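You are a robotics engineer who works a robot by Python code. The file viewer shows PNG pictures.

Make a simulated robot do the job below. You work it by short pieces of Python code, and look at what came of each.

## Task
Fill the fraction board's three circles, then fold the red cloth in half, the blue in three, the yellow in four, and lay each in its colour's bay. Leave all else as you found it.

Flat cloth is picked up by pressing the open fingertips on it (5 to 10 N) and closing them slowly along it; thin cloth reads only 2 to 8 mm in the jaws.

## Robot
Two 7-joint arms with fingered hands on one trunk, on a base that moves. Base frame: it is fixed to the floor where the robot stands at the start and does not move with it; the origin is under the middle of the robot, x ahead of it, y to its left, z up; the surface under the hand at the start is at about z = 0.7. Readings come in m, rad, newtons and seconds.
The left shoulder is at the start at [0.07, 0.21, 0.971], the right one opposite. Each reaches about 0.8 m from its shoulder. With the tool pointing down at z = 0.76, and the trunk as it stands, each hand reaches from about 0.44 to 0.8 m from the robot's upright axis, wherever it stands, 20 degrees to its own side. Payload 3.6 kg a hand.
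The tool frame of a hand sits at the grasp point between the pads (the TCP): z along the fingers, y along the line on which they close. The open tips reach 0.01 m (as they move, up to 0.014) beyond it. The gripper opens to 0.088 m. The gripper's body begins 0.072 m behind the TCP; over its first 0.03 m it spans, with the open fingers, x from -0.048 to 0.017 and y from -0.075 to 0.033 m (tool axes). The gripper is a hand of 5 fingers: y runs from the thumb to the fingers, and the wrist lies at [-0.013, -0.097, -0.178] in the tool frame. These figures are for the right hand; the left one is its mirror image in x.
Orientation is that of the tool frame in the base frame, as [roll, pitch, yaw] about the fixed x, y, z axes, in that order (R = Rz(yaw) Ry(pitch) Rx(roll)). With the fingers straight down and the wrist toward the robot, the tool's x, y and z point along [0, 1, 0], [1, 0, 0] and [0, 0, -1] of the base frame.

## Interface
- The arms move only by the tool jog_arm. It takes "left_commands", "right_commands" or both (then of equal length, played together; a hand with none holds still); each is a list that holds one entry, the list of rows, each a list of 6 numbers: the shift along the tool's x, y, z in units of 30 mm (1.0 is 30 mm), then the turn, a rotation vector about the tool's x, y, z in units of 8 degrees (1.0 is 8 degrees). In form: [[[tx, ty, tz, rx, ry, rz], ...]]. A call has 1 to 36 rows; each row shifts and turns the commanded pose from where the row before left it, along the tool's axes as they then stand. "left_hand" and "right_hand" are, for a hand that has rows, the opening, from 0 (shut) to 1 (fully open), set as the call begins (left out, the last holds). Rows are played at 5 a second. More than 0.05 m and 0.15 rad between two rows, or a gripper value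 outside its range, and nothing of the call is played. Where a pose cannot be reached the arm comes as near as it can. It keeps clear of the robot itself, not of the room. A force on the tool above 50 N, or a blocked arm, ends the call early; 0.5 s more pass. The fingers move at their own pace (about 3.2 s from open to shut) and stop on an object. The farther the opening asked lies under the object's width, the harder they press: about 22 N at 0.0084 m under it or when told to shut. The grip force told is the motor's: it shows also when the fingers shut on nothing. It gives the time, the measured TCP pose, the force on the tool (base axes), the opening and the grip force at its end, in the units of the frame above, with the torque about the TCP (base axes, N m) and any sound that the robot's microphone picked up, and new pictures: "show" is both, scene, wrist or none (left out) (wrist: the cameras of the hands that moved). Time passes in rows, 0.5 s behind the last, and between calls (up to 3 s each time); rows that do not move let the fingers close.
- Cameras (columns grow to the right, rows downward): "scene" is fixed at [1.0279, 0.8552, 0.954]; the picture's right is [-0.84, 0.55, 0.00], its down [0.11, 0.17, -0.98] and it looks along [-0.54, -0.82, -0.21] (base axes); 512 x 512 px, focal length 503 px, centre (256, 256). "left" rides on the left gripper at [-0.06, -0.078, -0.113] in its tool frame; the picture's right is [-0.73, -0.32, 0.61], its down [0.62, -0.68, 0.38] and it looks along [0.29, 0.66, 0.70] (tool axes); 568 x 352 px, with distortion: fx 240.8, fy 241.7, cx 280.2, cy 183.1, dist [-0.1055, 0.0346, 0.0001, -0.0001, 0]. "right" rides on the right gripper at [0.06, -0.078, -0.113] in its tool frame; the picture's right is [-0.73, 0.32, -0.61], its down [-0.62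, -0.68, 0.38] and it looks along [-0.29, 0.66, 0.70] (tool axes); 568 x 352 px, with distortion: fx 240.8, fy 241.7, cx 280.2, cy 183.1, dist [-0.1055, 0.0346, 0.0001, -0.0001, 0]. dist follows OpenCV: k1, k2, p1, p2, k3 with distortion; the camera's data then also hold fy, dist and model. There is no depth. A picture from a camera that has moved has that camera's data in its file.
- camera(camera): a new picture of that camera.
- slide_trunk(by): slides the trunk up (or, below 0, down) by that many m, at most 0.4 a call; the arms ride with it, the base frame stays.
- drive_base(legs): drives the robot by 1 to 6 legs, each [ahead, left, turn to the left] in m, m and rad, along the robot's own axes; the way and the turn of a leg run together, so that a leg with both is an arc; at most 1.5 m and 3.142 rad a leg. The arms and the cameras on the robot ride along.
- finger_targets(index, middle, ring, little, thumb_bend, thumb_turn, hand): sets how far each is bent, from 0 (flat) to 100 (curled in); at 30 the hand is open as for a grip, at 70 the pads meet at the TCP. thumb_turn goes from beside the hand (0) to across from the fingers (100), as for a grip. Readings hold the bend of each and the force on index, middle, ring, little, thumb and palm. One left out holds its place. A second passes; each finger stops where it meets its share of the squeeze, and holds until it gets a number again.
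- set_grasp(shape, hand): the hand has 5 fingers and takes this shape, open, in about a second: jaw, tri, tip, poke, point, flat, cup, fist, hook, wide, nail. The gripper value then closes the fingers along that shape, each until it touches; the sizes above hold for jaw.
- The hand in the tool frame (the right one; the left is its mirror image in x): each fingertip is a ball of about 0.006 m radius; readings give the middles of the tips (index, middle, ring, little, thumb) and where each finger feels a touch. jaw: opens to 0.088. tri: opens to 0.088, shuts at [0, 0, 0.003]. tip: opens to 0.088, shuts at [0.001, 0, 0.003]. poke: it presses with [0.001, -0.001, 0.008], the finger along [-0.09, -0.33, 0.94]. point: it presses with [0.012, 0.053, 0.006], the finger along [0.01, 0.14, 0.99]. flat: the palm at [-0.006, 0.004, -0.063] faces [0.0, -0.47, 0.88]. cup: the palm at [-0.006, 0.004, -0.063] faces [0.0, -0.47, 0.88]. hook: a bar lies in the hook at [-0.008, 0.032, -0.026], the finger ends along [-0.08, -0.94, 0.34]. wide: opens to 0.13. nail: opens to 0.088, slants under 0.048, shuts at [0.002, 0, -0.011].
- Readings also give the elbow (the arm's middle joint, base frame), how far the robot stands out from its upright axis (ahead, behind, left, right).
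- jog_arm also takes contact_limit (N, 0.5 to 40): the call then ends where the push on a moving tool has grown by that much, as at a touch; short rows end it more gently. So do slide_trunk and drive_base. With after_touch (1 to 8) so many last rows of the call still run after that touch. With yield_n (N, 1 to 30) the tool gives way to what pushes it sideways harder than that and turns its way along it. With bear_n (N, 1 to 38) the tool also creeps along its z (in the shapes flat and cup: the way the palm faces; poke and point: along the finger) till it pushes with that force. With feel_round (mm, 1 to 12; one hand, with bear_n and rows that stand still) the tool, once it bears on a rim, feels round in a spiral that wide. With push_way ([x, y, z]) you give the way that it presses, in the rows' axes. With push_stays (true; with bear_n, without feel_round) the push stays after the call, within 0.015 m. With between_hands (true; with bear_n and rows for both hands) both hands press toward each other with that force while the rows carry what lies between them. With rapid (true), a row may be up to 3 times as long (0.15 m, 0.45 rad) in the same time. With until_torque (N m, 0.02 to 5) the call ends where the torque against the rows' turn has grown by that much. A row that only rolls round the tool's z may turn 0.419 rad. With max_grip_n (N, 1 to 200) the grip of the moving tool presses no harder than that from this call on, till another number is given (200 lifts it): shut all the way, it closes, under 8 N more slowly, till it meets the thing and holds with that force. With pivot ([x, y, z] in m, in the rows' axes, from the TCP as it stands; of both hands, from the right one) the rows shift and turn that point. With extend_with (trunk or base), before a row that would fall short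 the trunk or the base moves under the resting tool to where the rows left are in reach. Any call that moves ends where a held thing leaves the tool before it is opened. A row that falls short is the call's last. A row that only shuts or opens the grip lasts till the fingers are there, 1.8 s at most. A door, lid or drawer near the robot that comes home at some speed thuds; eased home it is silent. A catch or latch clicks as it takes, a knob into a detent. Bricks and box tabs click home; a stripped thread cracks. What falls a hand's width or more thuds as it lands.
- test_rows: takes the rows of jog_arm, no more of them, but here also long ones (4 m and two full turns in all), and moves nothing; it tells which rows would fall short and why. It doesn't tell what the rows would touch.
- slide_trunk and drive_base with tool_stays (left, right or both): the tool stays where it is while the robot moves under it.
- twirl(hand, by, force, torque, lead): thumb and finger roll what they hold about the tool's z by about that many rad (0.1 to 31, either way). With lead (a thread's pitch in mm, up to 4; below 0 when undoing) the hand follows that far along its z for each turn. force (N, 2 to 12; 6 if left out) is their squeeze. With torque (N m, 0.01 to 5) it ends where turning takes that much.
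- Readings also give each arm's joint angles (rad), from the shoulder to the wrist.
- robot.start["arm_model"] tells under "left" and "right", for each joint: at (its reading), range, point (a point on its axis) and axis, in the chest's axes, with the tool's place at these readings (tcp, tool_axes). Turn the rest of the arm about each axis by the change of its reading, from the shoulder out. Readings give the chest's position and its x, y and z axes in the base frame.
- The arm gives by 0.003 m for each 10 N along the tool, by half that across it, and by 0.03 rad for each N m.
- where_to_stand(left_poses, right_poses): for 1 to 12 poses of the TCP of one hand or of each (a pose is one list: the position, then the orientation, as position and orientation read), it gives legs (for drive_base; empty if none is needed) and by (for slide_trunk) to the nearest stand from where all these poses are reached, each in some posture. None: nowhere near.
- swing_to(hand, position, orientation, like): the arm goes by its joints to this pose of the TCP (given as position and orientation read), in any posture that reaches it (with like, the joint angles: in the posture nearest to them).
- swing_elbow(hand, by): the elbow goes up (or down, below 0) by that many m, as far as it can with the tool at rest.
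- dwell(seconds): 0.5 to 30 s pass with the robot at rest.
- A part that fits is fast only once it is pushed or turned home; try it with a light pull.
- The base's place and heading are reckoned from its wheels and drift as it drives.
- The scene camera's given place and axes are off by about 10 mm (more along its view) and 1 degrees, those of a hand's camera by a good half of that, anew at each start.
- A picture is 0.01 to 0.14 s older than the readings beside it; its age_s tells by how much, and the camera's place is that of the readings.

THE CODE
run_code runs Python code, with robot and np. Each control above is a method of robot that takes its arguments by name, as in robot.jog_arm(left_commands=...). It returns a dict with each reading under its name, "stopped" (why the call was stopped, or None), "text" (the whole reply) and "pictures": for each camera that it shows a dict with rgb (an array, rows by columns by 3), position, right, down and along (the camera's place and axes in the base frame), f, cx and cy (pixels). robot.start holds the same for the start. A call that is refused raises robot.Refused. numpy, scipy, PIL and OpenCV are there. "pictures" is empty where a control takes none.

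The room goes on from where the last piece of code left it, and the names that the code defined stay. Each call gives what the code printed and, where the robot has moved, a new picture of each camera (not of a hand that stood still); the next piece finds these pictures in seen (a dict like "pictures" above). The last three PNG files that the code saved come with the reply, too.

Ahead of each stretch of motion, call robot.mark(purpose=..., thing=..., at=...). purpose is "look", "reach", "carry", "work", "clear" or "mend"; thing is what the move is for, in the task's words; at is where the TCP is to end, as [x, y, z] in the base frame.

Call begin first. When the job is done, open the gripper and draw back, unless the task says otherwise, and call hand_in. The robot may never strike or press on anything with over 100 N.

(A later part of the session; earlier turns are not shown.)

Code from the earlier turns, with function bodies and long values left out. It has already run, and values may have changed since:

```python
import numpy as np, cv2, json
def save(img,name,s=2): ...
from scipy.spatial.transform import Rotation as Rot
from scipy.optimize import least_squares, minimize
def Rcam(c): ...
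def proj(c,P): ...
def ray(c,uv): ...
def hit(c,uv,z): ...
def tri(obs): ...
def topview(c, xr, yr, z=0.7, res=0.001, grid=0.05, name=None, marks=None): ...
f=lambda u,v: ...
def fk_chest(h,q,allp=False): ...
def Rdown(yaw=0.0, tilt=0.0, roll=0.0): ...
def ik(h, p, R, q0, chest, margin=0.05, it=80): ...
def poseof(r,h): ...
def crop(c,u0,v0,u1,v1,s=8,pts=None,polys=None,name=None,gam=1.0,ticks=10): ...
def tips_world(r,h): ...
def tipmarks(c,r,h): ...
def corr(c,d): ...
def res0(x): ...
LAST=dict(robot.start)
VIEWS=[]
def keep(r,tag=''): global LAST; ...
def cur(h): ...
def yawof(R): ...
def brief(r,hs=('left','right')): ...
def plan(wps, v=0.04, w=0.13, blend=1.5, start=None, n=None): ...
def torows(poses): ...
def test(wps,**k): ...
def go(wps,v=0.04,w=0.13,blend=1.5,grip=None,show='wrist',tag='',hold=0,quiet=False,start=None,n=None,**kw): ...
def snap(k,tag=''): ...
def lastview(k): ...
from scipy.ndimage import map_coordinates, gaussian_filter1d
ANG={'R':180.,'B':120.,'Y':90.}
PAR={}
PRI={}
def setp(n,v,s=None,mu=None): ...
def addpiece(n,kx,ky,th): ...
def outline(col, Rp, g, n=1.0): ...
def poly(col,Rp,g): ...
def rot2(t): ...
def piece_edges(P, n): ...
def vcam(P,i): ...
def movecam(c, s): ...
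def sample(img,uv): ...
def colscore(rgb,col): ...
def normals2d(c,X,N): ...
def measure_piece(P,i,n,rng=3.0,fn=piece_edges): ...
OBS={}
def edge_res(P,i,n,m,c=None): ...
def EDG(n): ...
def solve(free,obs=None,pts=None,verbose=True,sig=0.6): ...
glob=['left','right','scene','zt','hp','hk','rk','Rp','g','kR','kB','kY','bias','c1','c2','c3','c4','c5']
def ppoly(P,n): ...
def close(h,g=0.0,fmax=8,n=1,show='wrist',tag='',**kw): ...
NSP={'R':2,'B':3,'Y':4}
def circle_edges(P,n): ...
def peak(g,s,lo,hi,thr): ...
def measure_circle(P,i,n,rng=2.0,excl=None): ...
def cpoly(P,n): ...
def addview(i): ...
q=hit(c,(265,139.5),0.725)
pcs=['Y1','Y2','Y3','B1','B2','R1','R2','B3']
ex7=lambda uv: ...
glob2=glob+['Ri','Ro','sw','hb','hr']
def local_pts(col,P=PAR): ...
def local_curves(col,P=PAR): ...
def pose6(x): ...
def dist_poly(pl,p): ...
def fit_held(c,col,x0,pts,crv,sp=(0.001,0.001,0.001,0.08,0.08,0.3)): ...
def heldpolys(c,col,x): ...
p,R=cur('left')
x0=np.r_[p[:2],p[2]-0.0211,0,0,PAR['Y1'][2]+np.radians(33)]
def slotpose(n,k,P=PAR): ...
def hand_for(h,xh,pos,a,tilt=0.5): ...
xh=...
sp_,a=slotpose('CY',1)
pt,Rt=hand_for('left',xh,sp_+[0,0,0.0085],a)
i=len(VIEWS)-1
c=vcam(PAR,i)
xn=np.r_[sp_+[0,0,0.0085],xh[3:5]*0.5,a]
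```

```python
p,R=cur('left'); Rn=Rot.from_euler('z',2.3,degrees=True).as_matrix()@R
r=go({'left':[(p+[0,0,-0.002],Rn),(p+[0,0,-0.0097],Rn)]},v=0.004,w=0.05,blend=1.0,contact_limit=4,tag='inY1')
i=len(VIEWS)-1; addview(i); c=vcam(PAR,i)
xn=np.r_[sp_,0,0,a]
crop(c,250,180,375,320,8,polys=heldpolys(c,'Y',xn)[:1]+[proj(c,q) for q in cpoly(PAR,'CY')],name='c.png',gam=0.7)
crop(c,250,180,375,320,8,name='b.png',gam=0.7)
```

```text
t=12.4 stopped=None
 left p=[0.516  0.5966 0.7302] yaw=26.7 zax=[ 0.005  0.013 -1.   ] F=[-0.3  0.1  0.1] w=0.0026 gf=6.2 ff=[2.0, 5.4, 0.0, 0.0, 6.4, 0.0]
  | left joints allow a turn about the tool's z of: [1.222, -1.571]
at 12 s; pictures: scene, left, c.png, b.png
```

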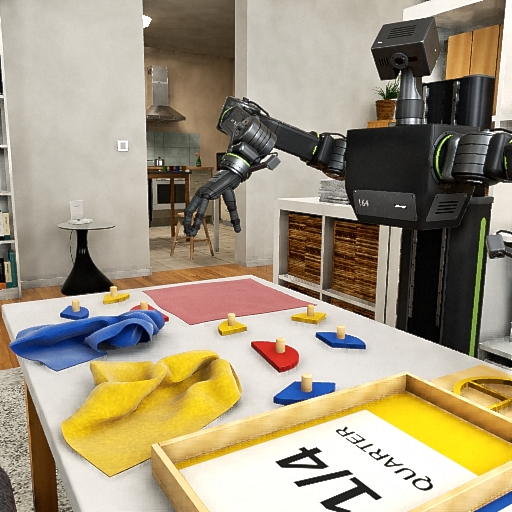

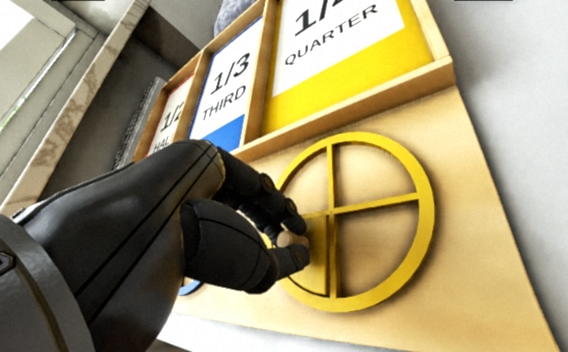

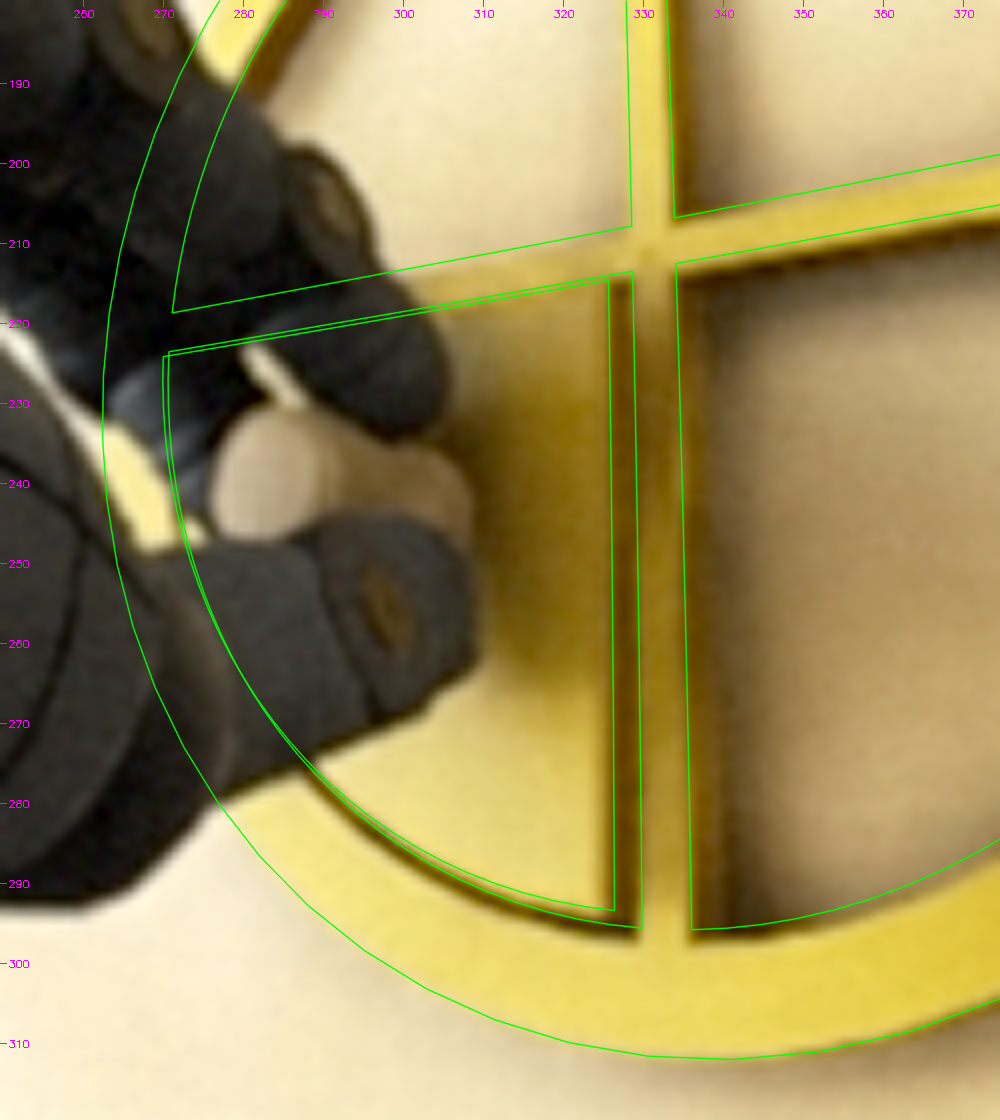

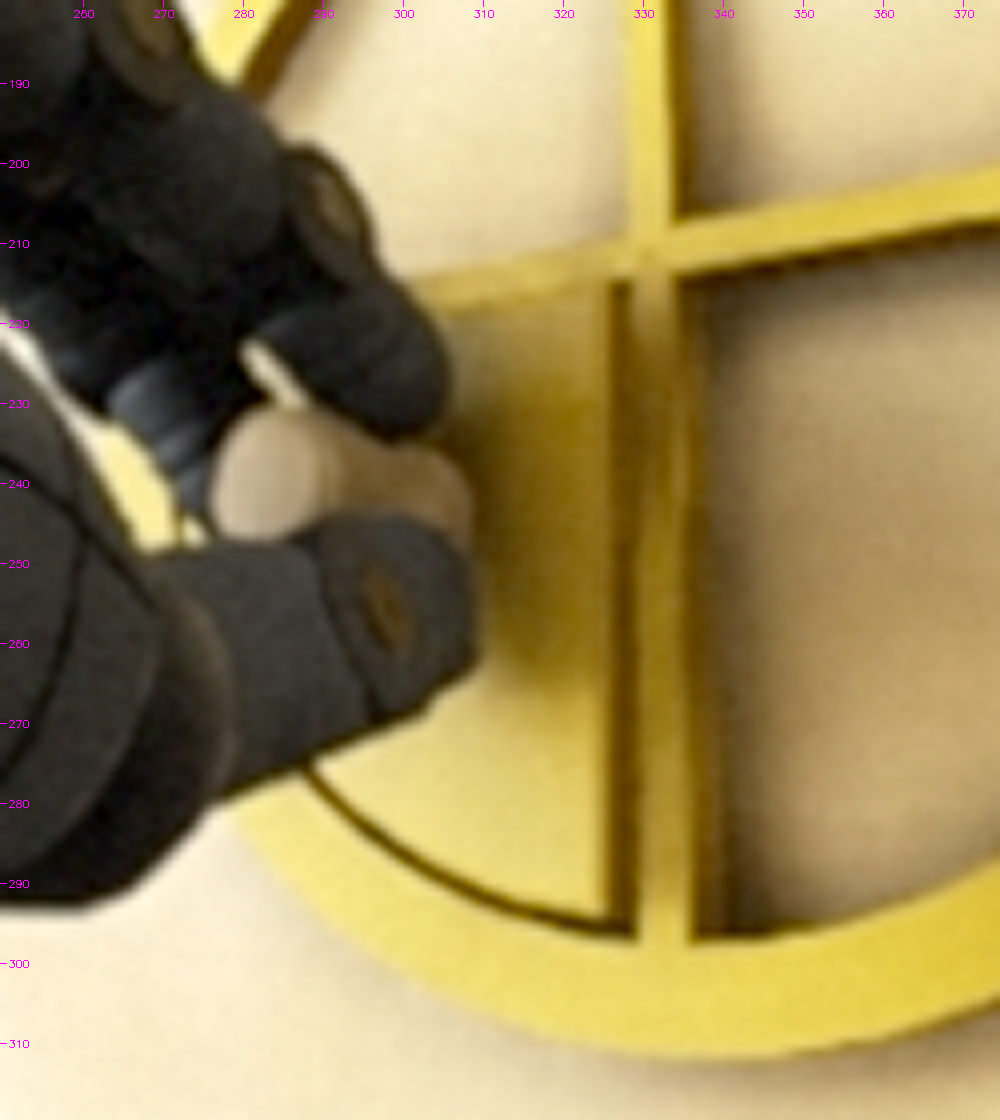

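```python
def go(wps,v=0.04,w=0.13,blend=1.5,grip=None,show='wrist',tag='',hold=0,lead=0,quiet=False,start=None,n=None,**kw):
    pl=plan(wps,v,w,blend,start,n); rows={h:[[0.]*6]*lead+torows(pl[h])+[[0.]*6]*hold for h in pl}
    N=len(rows[list(rows)[0]]); r=None
    for i0 in range(0,N,36):
        a={h+'_commands':[rows[h][i0:i0+36]] for h in rows}
        if grip and i0==0:
            for h,g in grip.items(): a[h+'_hand']=float(g)
        if show and i0+36>=N: a['show']=show
        r=keep(robot.jog_arm(**a,**kw),tag)
        if r['stopped']: break
    if not quiet: brief(r,list(wps))
    return r
up=lambda z:np.array([0,0,z])
def release(h,thing,g=0.32,dz=0.035):
    p,R=cur(h); robot.mark(purpose='clear',thing=thing,at=list(p+up(dz)))
    return go({h:[(p+up(dz),R)]},v=0.02,blend=1.0,lead=3,grip={h:g},tag='released',quiet=True)
def knob_tcp(n,yaw):
    R=Rdown(yaw); return np.r_[PAR[n][:2],0.7212]+R@[0,0.0008,0],R
r=release('left','yellow quarter piece'); iRel=len(VIEWS)-1
p,R=knob_tcp('Y2',-30); p0,R0=cur('left')
robot.mark(purpose='reach',thing='second yellow quarter piece',at=list(p))
wp={'left':[(p0+[0,-0.04,0.012],Rdown(20)),(p+[0,0.015,0.05],R),(p+up(0.02),R),(p,R)]}
test(wp,v=[0.04,0.045,0.025,0.014])
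r=go(wp,v=[0.04,0.045,0.025,0.014],tag='atY2')
i=len(VIEWS)-1; addview(i); c=vcam(PAR,i)
crop(c,220,150,400,330,6,tipmarks(c,LAST,'left'),polys=[proj(c,q) for q in ppoly(PAR,'Y2')],name='a.png')
addview(iRel); c=vcam(PAR,iRel); crop(c,250,130,470,340,5,polys=[proj(c,q) for q in cpoly(PAR,'CY')],name='b.png')
```

```text
13 rows: every row is in reach
left fingertips at the last pose, as now bent (base frame): [[0.529, 0.2, 0.717], [0.537, 0.213, 0.716], [0.521, 0.237, 0.766], [0.525, 0.246, 0.772], [0.498, 0.227, 0.717]]
t=18.3 stopped=None
 left p=[0.5158 0.2169 0.72  ] yaw=-30.1 zax=[-0.003  0.005 -1.   ] F=[ 1.  -0.2  0.1] w=0.0266 gf=0.1 ff=[0.1, 0.0, 0.1, 0.1, 0.0, 0.0]
  | left joints allow a turn about the tool's z of: [1.745, -2.269]
at 18 s; pictures: scene, left, a.png, b.png
```

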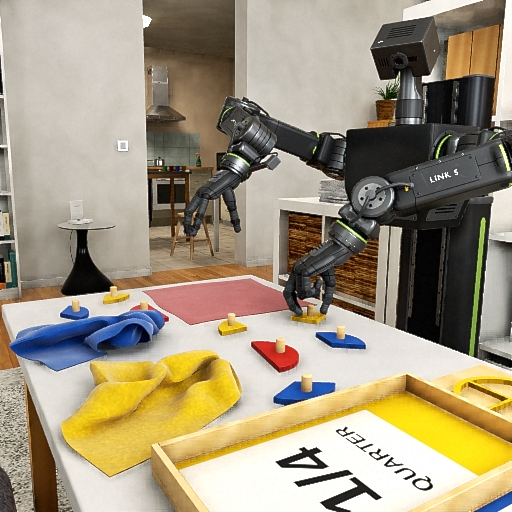

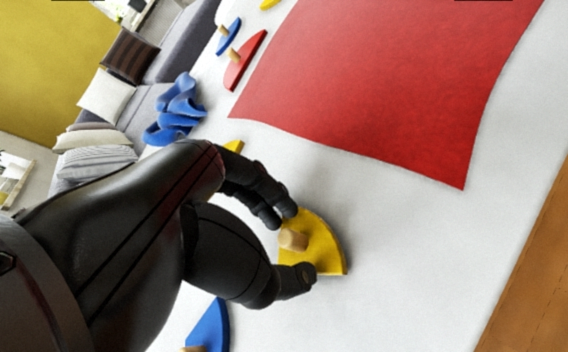

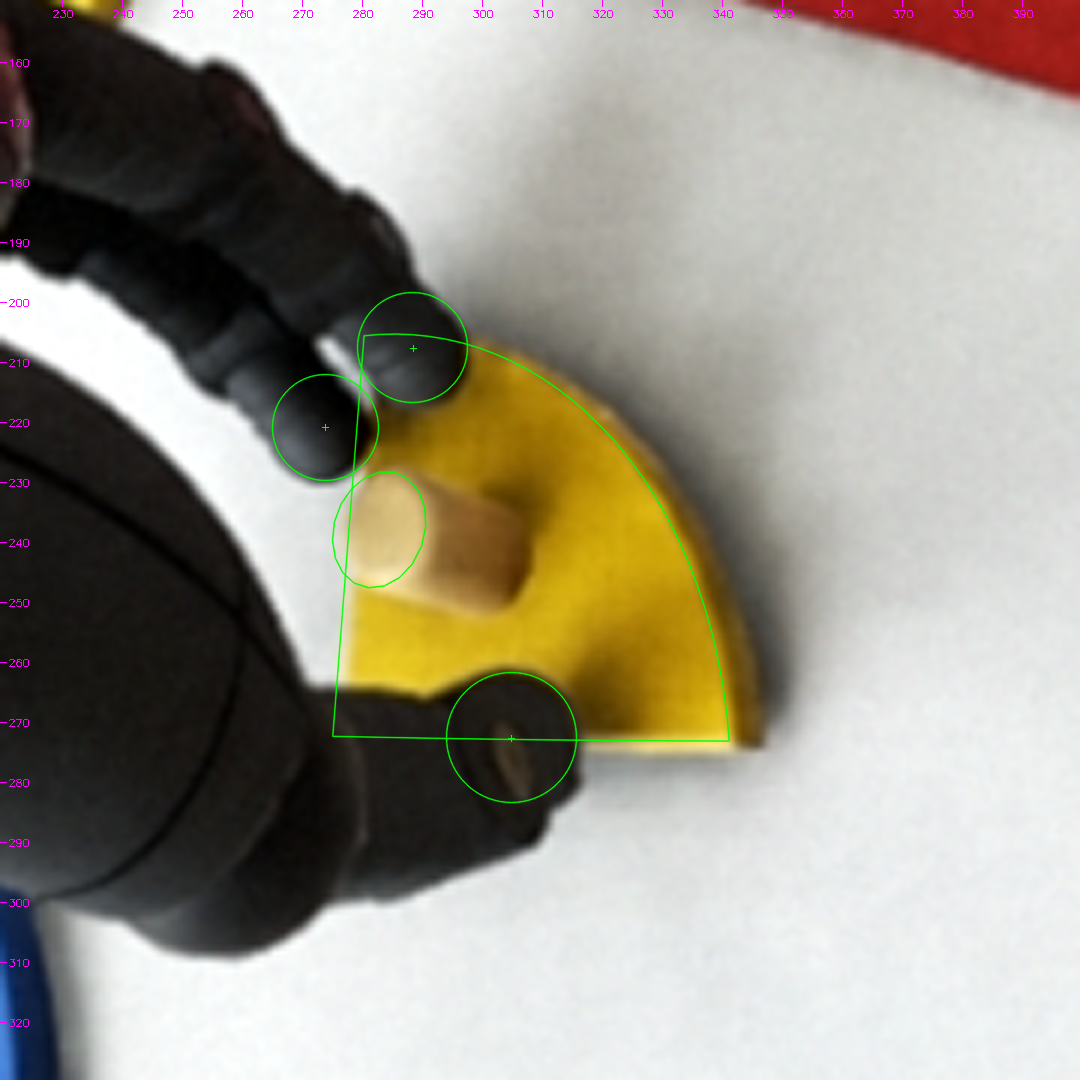

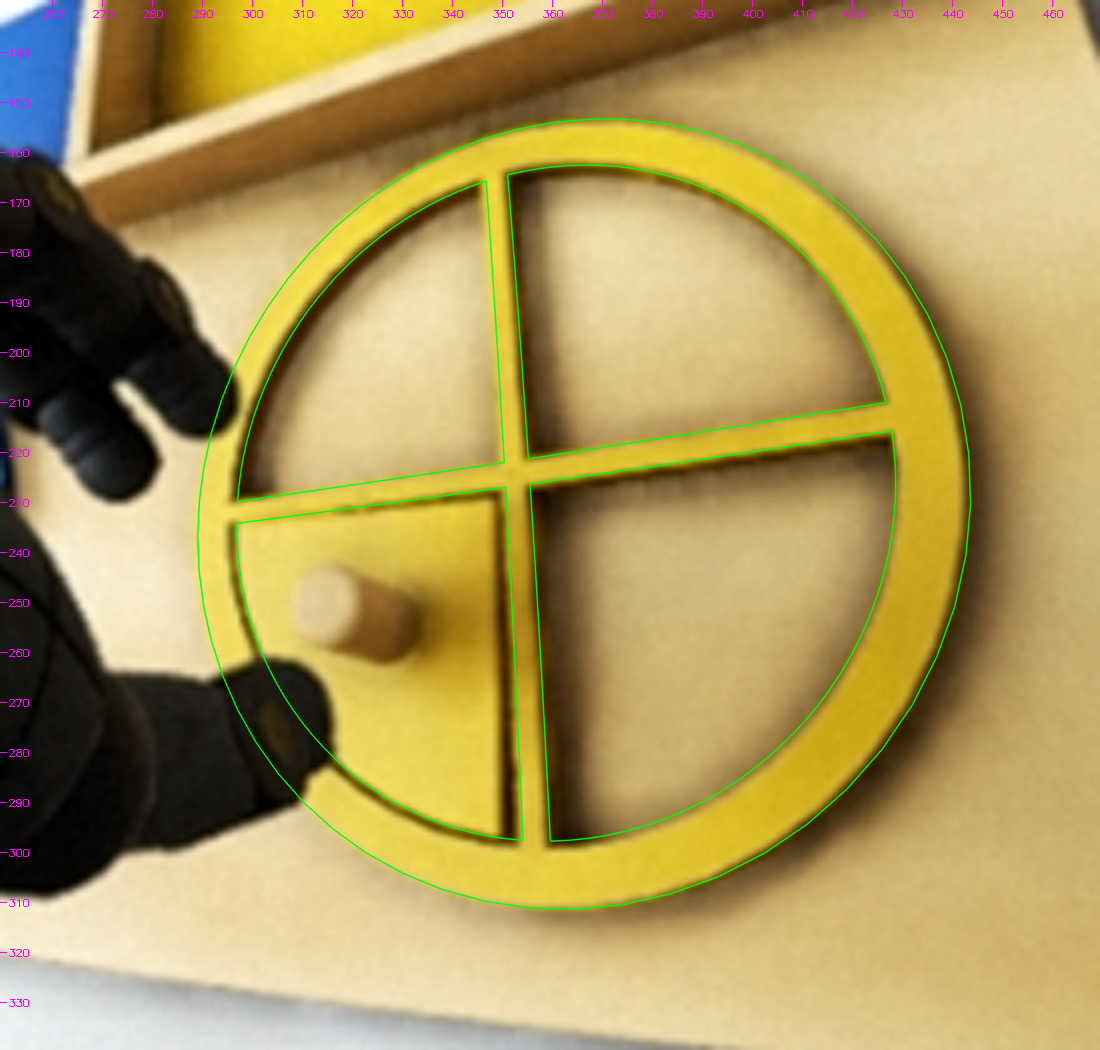

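```python
iA=len(VIEWS)-1
for rng in (3.5,2):
    for n in ('Y2','R2','B3'): OBS[(iA,n)]=measure_piece(PAR,iA,n,rng)
    for i in (0,2): OBS[(i,'Y2')]=measure_piece(PAR,i,'Y2',rng)
    solve(['Y2','v%d'%iA],obs={k:m for k,m in OBS.items() if k[1]=='Y2' or k[0]==iA},pts=[],verbose=rng==2)
c=vcam(PAR,iA); crop(c,250,190,360,290,8,polys=[proj(c,q) for q in ppoly(PAR,'Y2')],name='a.png')
def hand_mask(img,dil=2):
    a=img.astype(int); m=((a.max(2)<85)&(a.max(2)-a.min(2)<22)).astype(np.uint8)
    m=cv2.morphologyEx(m,cv2.MORPH_OPEN,np.ones((5,5),np.uint8))
    return cv2.dilate(m,cv2.getStructuringElement(cv2.MORPH_ELLIPSE,(2*dil+1,2*dil+1)))>0
def auto_held(c,col,x0,mask,yawr=16,sp=(0.0012,0.0012,0.0003,0.04,0.04,0.25),dR=0.0):
    img=cv2.GaussianBlur((255*(c['rgb']/255.)**0.75).astype(np.float32),(0,0),0.6)
    gx=cv2.Sobel(img,cv2.CV_32F,1,0,ksize=3)/8; gy=cv2.Sobel(img,cv2.CV_32F,0,1,ksize=3)/8
    pts,nr=outline(col,PAR['Rp'][0],PAR['g'][0],2.0); pts=pts-[PAR['k'+col][0],0]; hp,hk,rk=PAR['hp'][0],PAR['hk'][0],PAR['rk'][0]
    t=np.linspace(0,2*np.pi,17)[:-1]; kn=np.c_[np.cos(t),np.sin(t)]; z=lambda q,h:np.c_[q,np.full(len(q),h)]
    X=np.vstack([z(pts,hp),z(pts,0),z(kn*rk,hp+hk),z(kn*rk,hp)]); N=z(np.vstack([nr,nr,kn,kn]),0); low=np.r_[np.zeros(len(pts)),np.ones(len(pts)),np.zeros(16),np.ones(16)]>0
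    def edges(x):
        t,R=pose6(x); W=t+X@R.T; Nw=N@R.T; uv,nn=normals2d(c,W,Nw)
        ok=(~low)|(((c['position']-W)*Nw).sum(1)>0.01)
        iu=np.clip(np.round(uv).astype(int),0,[567,351]); ok&=~mask[iu[:,1],iu[:,0]]
        return uv,nn,ok
    def score(x):
        uv,nn,ok=edges(x); g=np.linalg.norm(sample(gx,uv)*nn[:,:1]+sample(gy,uv)*nn[:,1:],axis=1)
        return (np.tanh(g/28)-0.3)[ok].sum()-0.5*(((x-x0)/sp)**2).sum()
    cand=[]
    for dy in np.radians(np.arange(-yawr,yawr+0.1,2)):
        for dx_ in (-0.001,0,0.001):
            for dy_ in (-0.001,0,0.001):
                x=x0+[dx_,dy_,0,0,0,dy]; cand.append((score(x),x))
    cand.sort(key=lambda a:-a[0]); best=None; sc=np.array([5e-4,5e-4,2e-4,0.02,0.02,0.02])
    for s0,x in cand[:3]:
        o=minimize(lambda u:-score(x+u*sc),np.zeros(6),method='Nelder-Mead',options=dict(initial_simplex=np.vstack([np.zeros(6),np.eye(6)]),maxfev=300,xatol=0.03,fatol=0.01))
        if best is None or o.fun<best[0]: best=(o.fun,x+o.x*sc)
    x=best[1]; print('held: score %.1f of %d'%(-best[0],edges(x)[2].sum()),'pos',x[:3],'d',x[:3]-x0[:3],'tilt/yaw',np.degrees(x[3:]),'dyaw %.1f'%np.degrees(x[5]-x0[5]))
    return x
GR={}
def grasp_close(h,n):
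    r=close(h,tag='grip'+n); p,R=cur(h)
    GR[h]=dict(n=n,dz=p[2]-PAR['zt'][0],rel=PAR[n][2]-np.radians(yawof(R)),mask=hand_mask(VIEWS[-1]['c']['rgb']))
def held0(h):
    p,R=cur(h); g=GR[h]; q=p+R@[0,-0.0004,g['dz']]
    return np.r_[q,0,0,g['rel']+np.radians(yawof(R))]
def hover_pose(h,cn,k,dz=0.014):
    s,a=slotpose(cn,k); g=GR[h]; yaw=(np.degrees(a-g['rel'])+180)%360-180; R=Rdown(yaw)
    return s+up(g['dz']+dz)+R@[0,0.0004,0],yaw
grasp_close('left','Y2'); pG,RG=cur('left')
tgt,yaw=hover_pose('left','CY',3); print(tgt,yaw)
robot.mark(purpose='carry',thing='second yellow quarter piece',at=list(tgt-up(0.014)))
r=go({'left':[(pG+up(0.045),RG),(tgt+[0,-0.025,0.025],Rdown(yaw-2)),(tgt,Rdown(yaw))]},v=[0.02,0.04,0.015],hold=1,tag='hoverY2')
i=len(VIEWS)-1; addview(i); c=vcam(PAR,i)
xh=auto_held(c,'Y',held0('left'),GR['left']['mask'])
crop(c,230,180,380,330,7,polys=heldpolys(c,'Y',xh)[:3]+[proj(c,q) for q in cpoly(PAR,'CY')],name='c.png',gam=0.7)
crop(c,230,180,380,330,7,name='b.png',gam=0.7)
```

```text
Y2 [ 0.5159  0.2168 -1.8213] +- [0.0002 0.0001 0.0079]
v12 [-0.0008  0.0001 -0.0001  0.0004  0.0011 -0.0004] +- [0.0003 0.0003 0.0004 0.0012 0.0014 0.0014]
{(0, 'Y2'): (37, 0.7), (2, 'Y2'): (43, 0.66), (12, 'Y2'): (14, 0.71), (12, 'R2'): (33, 0.22), (12, 'B3'): (27, 0.34)}
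t=20.2 stopped=None
 left p=[0.5158 0.2169 0.7201] yaw=-30.1 zax=[-0.003  0.005 -1.   ] F=[ 0.6 -0.3  0.3] w=0.0041 gf=7.9 ff=[5.4, 3.8, 0.1, 0.0, 7.3, 0.0]
  | left joints allow a turn about the tool's z of: [1.745, -2.269]
[0.5572 0.5549 0.7421] 27.58652799726417
t=23.8 stopped=None
 left p=[0.5568 0.5548 0.7408] yaw=27.6 zax=[-0.    -0.003 -1.   ] F=[0.1 0.1 0.6] w=0.0044 gf=7.9 ff=[6.8, 5.5, 0.1, 0.1, 6.5, 0.0]
  | left joints allow a turn about the tool's z of: [1.222, -1.396]
held: score 18.2 of 97 pos [0.5554 0.5532 0.7215] d [-0.001  -0.0014 -0.0001] tilt/yaw [  2.6506  -2.1944 -38.0883] dyaw 8.5
at 24 s; pictures: scene, left, a.png, c.png, b.png
```

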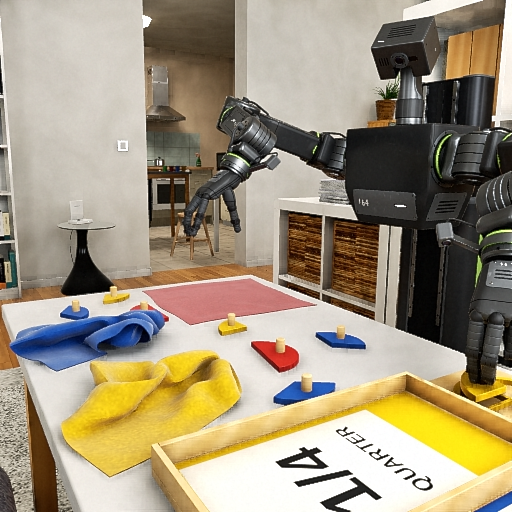

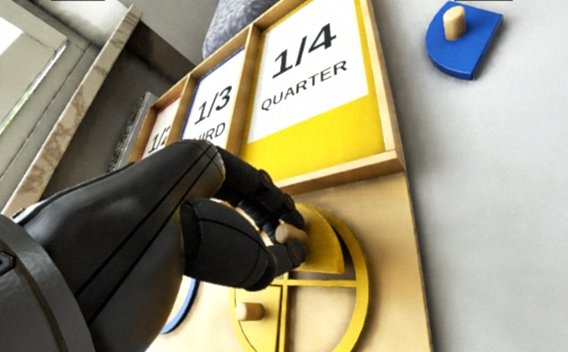

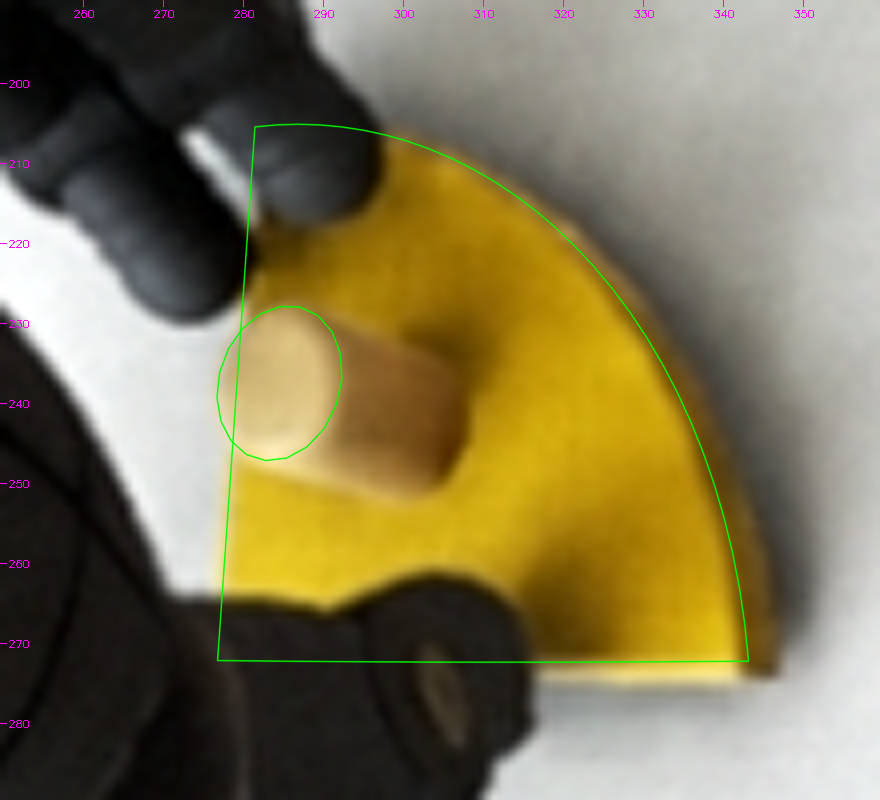

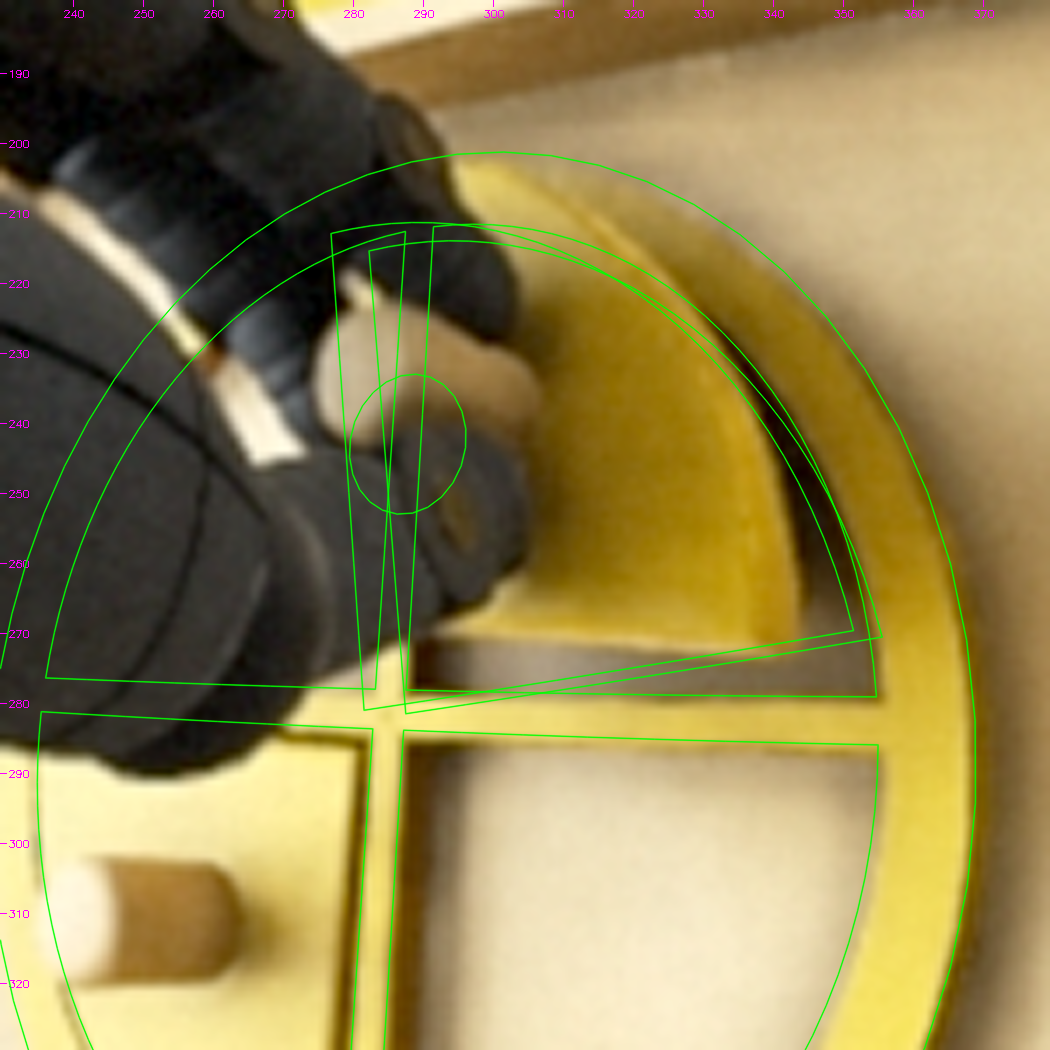

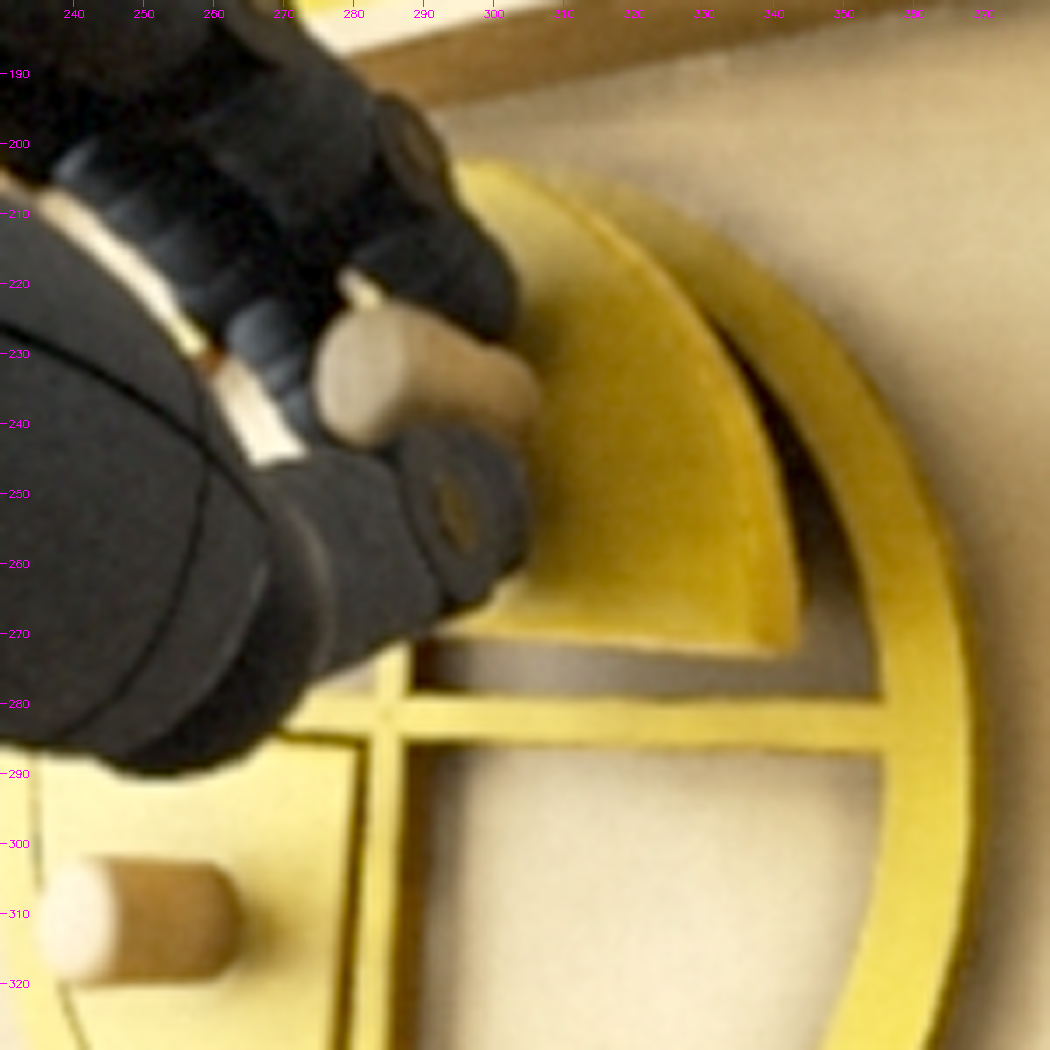

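```python
def knob_in_tool(r,h):
    T=np.array(r[h+'_fingertips']); a,b,t=T[0,:2],T[1,:2],T[4,:2]
    A=2*np.array([b-a,t-a]); y=np.array([b@b-a@a,t@t-a@a]); return np.linalg.solve(A,y)
def held0(h):
    p,R=cur(h); g=GR[h]; k=knob_in_tool(LAST,h); q=p+R@[k[0],k[1],g['dz']]
    return np.r_[q,0,0,g['rel']+np.radians(yawof(R))]
print(LAST['left_fingertips'],knob_in_tool(LAST,'left'),knob_in_tool(VIEWS[7]['r'],'left'))
x0=held0('left'); m=hand_mask(c['rgb']); m[:,322:]=False
xh=auto_held(c,'Y',x0,m)
xm=fit_held(c,'Y',x0,{'Mt':(337,272.3),'Mb':(343.5,273.2),'K':(281.5,233.0)},{'top':[(300,202.9)],'bot':[(300,270.8),(320,272.3),(331,223.8),(338,236),(342.5,250)],'kbot':[(306.7,236)]},sp=(0.001,0.001,0.0003,0.05,0.05,0.3))
crop(c,260,190,370,300,9,polys=heldpolys(c,'Y',xh)[:3],name='a.png',gam=0.7)
crop(c,260,190,370,300,9,polys=heldpolys(c,'Y',xm)[:3],name='b.png',gam=0.7)
print(slotpose('CY',3))
```

```text
[[-0.0071, 0.0103, 0.0033], [0.0064, 0.0085, 0.0036], [0.0208, -0.0045, -0.0548], [0.0313, -0.0034, -0.0591], [0.0012, -0.0081, 0.0026]] [-0.0014  0.0018] [0.0007 0.0006]
held: score 24.5 of 102 pos [0.5592 0.5546 0.7216] d [0.0002 0.0002 0.    ] tilt/yaw [  1.0127   0.5573 -49.8858] dyaw -3.3
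pos [0.5596 0.5532 0.7218] tilt/yaw deg [ -7.3448   2.3766 -51.1502] sd [0.0002 0.0003 0.0003] [1.1519 0.7547 0.3912] res [ 0.6 -1.2  0.6 -2.6  0.8 -0.3  0.5 -0.9  1.1  1.   1.   0.1  0.4  0.9  0.8  1.4  1.9  1.9 -2. ]
(array([0.5568, 0.5547, 0.7089]), np.float64(5.469189626088206))
at 24 s; pictures: a.png, b.png
```

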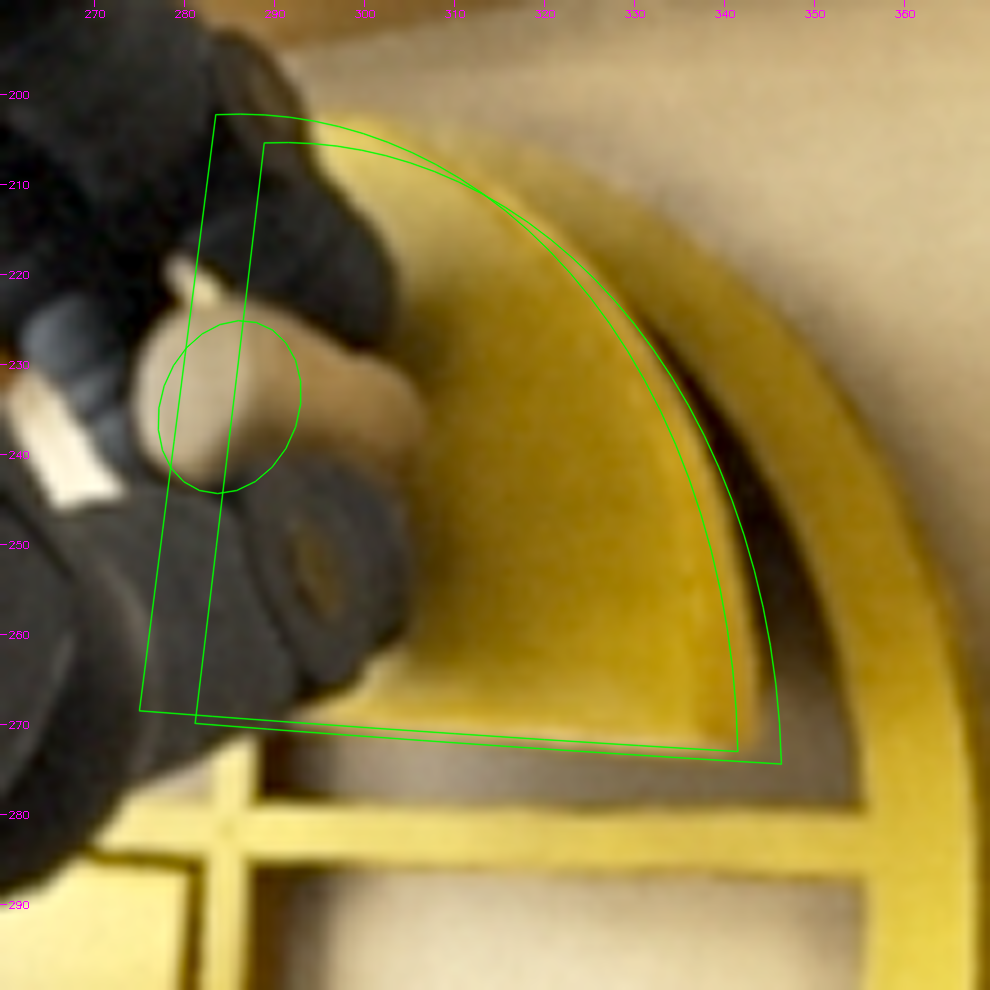

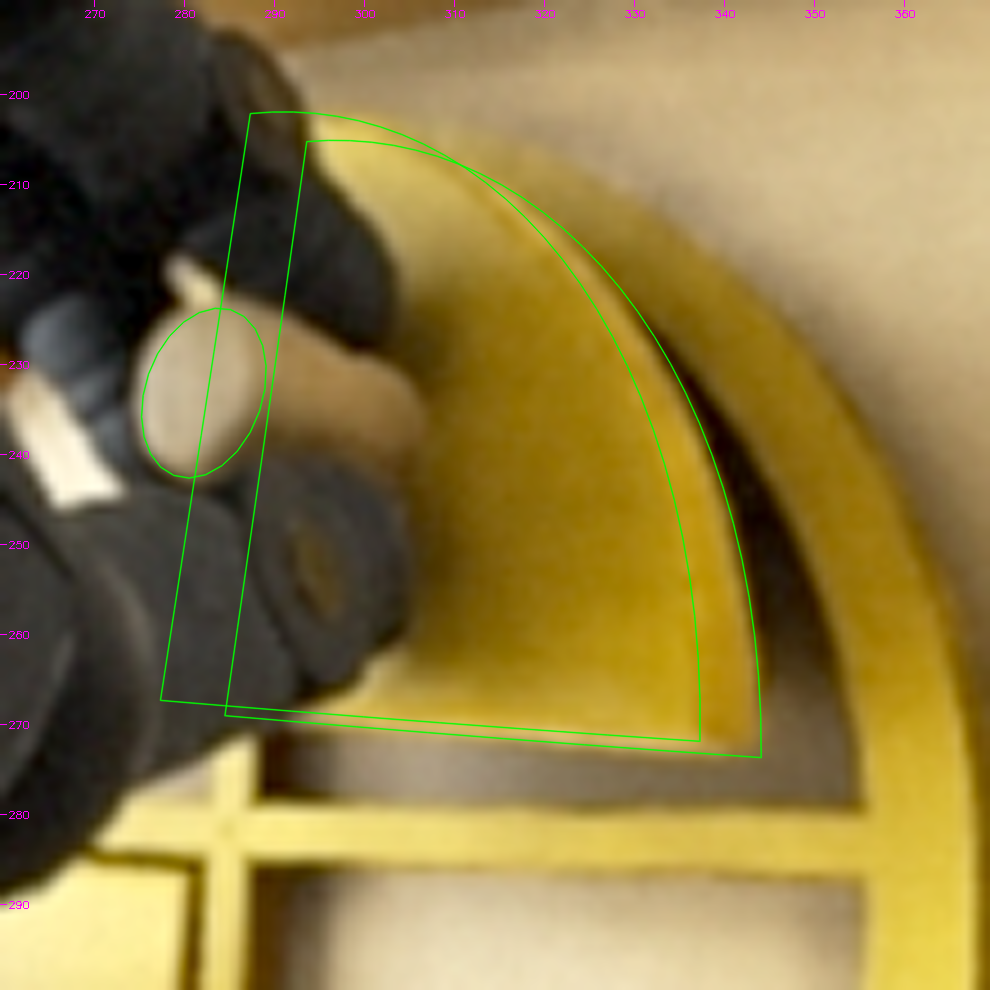

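```python
sp_,a=slotpose('CY',3)
pt,Rt=hand_for('left',xm,sp_+up(0.008),a,tilt=0.9); print(pt,yawof(Rt))
r=go({'left':[(pt,Rt)]},v=0.008,w=0.06,tag='nearY2')
def auto_held(c,col,x0,mask,yawr=12,tiltr=8,sp=(0.001,0.001,0.0003,0.1,0.1,0.25),piv=0.017,prior=None):
    img=cv2.GaussianBlur((255*(c['rgb']/255.)**0.75).astype(np.float32),(0,0),0.6)
    gx=cv2.Sobel(img,cv2.CV_32F,1,0,ksize=3)/8; gy=cv2.Sobel(img,cv2.CV_32F,0,1,ksize=3)/8; G=np.concatenate([gx,gy],2)
    pts,nr=outline(col,PAR['Rp'][0],PAR['g'][0],2.0); pts=pts-[PAR['k'+col][0],0]; hp,hk,rk=PAR['hp'][0],PAR['hk'][0],PAR['rk'][0]
    t=np.linspace(0,2*np.pi,25)[:-1]; kn=np.c_[np.cos(t),np.sin(t)]; z=lambda q,h:np.c_[q,np.full(len(q),h)]
    X=np.vstack([z(pts,hp),z(pts,0),z(kn*rk,hp+hk),z(kn*rk,hp)])-up(piv); N=z(np.vstack([nr,nr,kn,kn]),0); low=np.r_[np.zeros(len(pts)),np.ones(len(pts)),np.zeros(24),np.ones(24)]>0
    t0,R0=pose6(x0); y0=np.r_[t0+R0@up(piv),x0[3:]]
    def edges(x):
        t,R=pose6(x); W=t+X@R.T; Nw=N@R.T; uv,nn=normals2d(c,W,Nw)
        fc=((c['position']-W)*Nw).sum(1); ok=np.where(low,np.clip(fc/0.05,0,1),1.0)
        iu=np.clip(np.round(uv).astype(int),0,[567,351]); ok=ok*~mask[iu[:,1],iu[:,0]]
        return uv,nn,ok
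    def score(x):
        uv,nn,ok=edges(x); u=uv.astype(np.float32)[None]
        a=cv2.remap(gx,u[...,0],u[...,1],cv2.INTER_LINEAR)[0]; b=cv2.remap(gy,u[...,0],u[...,1],cv2.INTER_LINEAR)[0]
        g=np.linalg.norm(a*nn[:,:1]+b*nn[:,1:],axis=1)
        return ((np.tanh(g/12)-0.35)*ok).sum()-0.5*(((x-y0)/sp)**2).sum()
    rs=np.random.RandomState(0); rg=np.r_[0.0015,0.0015,0,np.radians([tiltr,tiltr,yawr])]
    cand=[y0+rs.uniform(-1,1,6)*rg for _ in range(2500)]; sc_=np.array([score(x) for x in cand]); best=[]; sc=np.array([4e-4,4e-4,2e-4,0.02,0.02,0.02])
    for j in np.argsort(-sc_)[:8]:
        x=cand[j]; o=minimize(lambda u:-score(x+u*sc),np.zeros(6),method='Nelder-Mead',options=dict(initial_simplex=np.vstack([np.zeros(6),np.eye(6)]),maxfev=400,xatol=0.03,fatol=0.01))
        best.append((o.fun,x+o.x*sc))
    best.sort(key=lambda a:a[0]); y=best[0][1]; t,R=pose6(y); x=np.r_[t-R@up(piv),y[3:]]
    print('held: scores',np.round([-b[0] for b in best[:4]],1),'of %d'%edges(y)[2].sum(),'pos',x[:3],'d',y[:3]-y0[:3],'tilt/yaw',np.degrees(x[3:]),'dyaw %.1f'%np.degrees(x[5]-x0[5]))
    return x
print('check on the hover picture'); auto_held(c,'Y',x0,m)
i=len(VIEWS)-1; addview(i); c=vcam(PAR,i); m=hand_mask(c['rgb']); m[:,322:]=False
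xh=auto_held(c,'Y',np.r_[sp_+up(0.008),0,0,a],m,yawr=5,tiltr=4)
crop(c,260,190,375,305,9,polys=heldpolys(c,'Y',xh)[:3]+[proj(c,q) for q in cpoly(PAR,'CY')],name='a.png',gam=0.7)
crop(c,260,190,375,305,9,name='b.png',gam=0.7)
```

```text
[0.5534 0.5538 0.7359] 32.33608245706021
t=25.0 stopped=None
 left p=[0.5533 0.5539 0.7365] yaw=32.2 zax=[ 0.029  0.115 -0.993] F=[0.2 0.2 0.1] w=0.0044 gf=8.3 ff=[6.7, 5.5, 0.0, 0.0, 6.5, 0.1]
  | left joints allow a turn about the tool's z of: [1.571, -1.396]
check on the hover picture
held: scores [39.  39.  38.9 38.5] of 91 pos [0.5589 0.5535 0.7219] d [0.0008 0.0013 0.0001] tilt/yaw [ -7.4198   3.0501 -51.3112] dyaw -4.7
held: scores [48.5 47.1 46.3 45.6] of 100 pos [0.555  0.5529 0.7171] d [-0.0002 -0.0001  0.    ] tilt/yaw [ -5.7723   5.6451 316.1998] dyaw 2.8
at 25 s; pictures: scene, left, a.png, b.png
```

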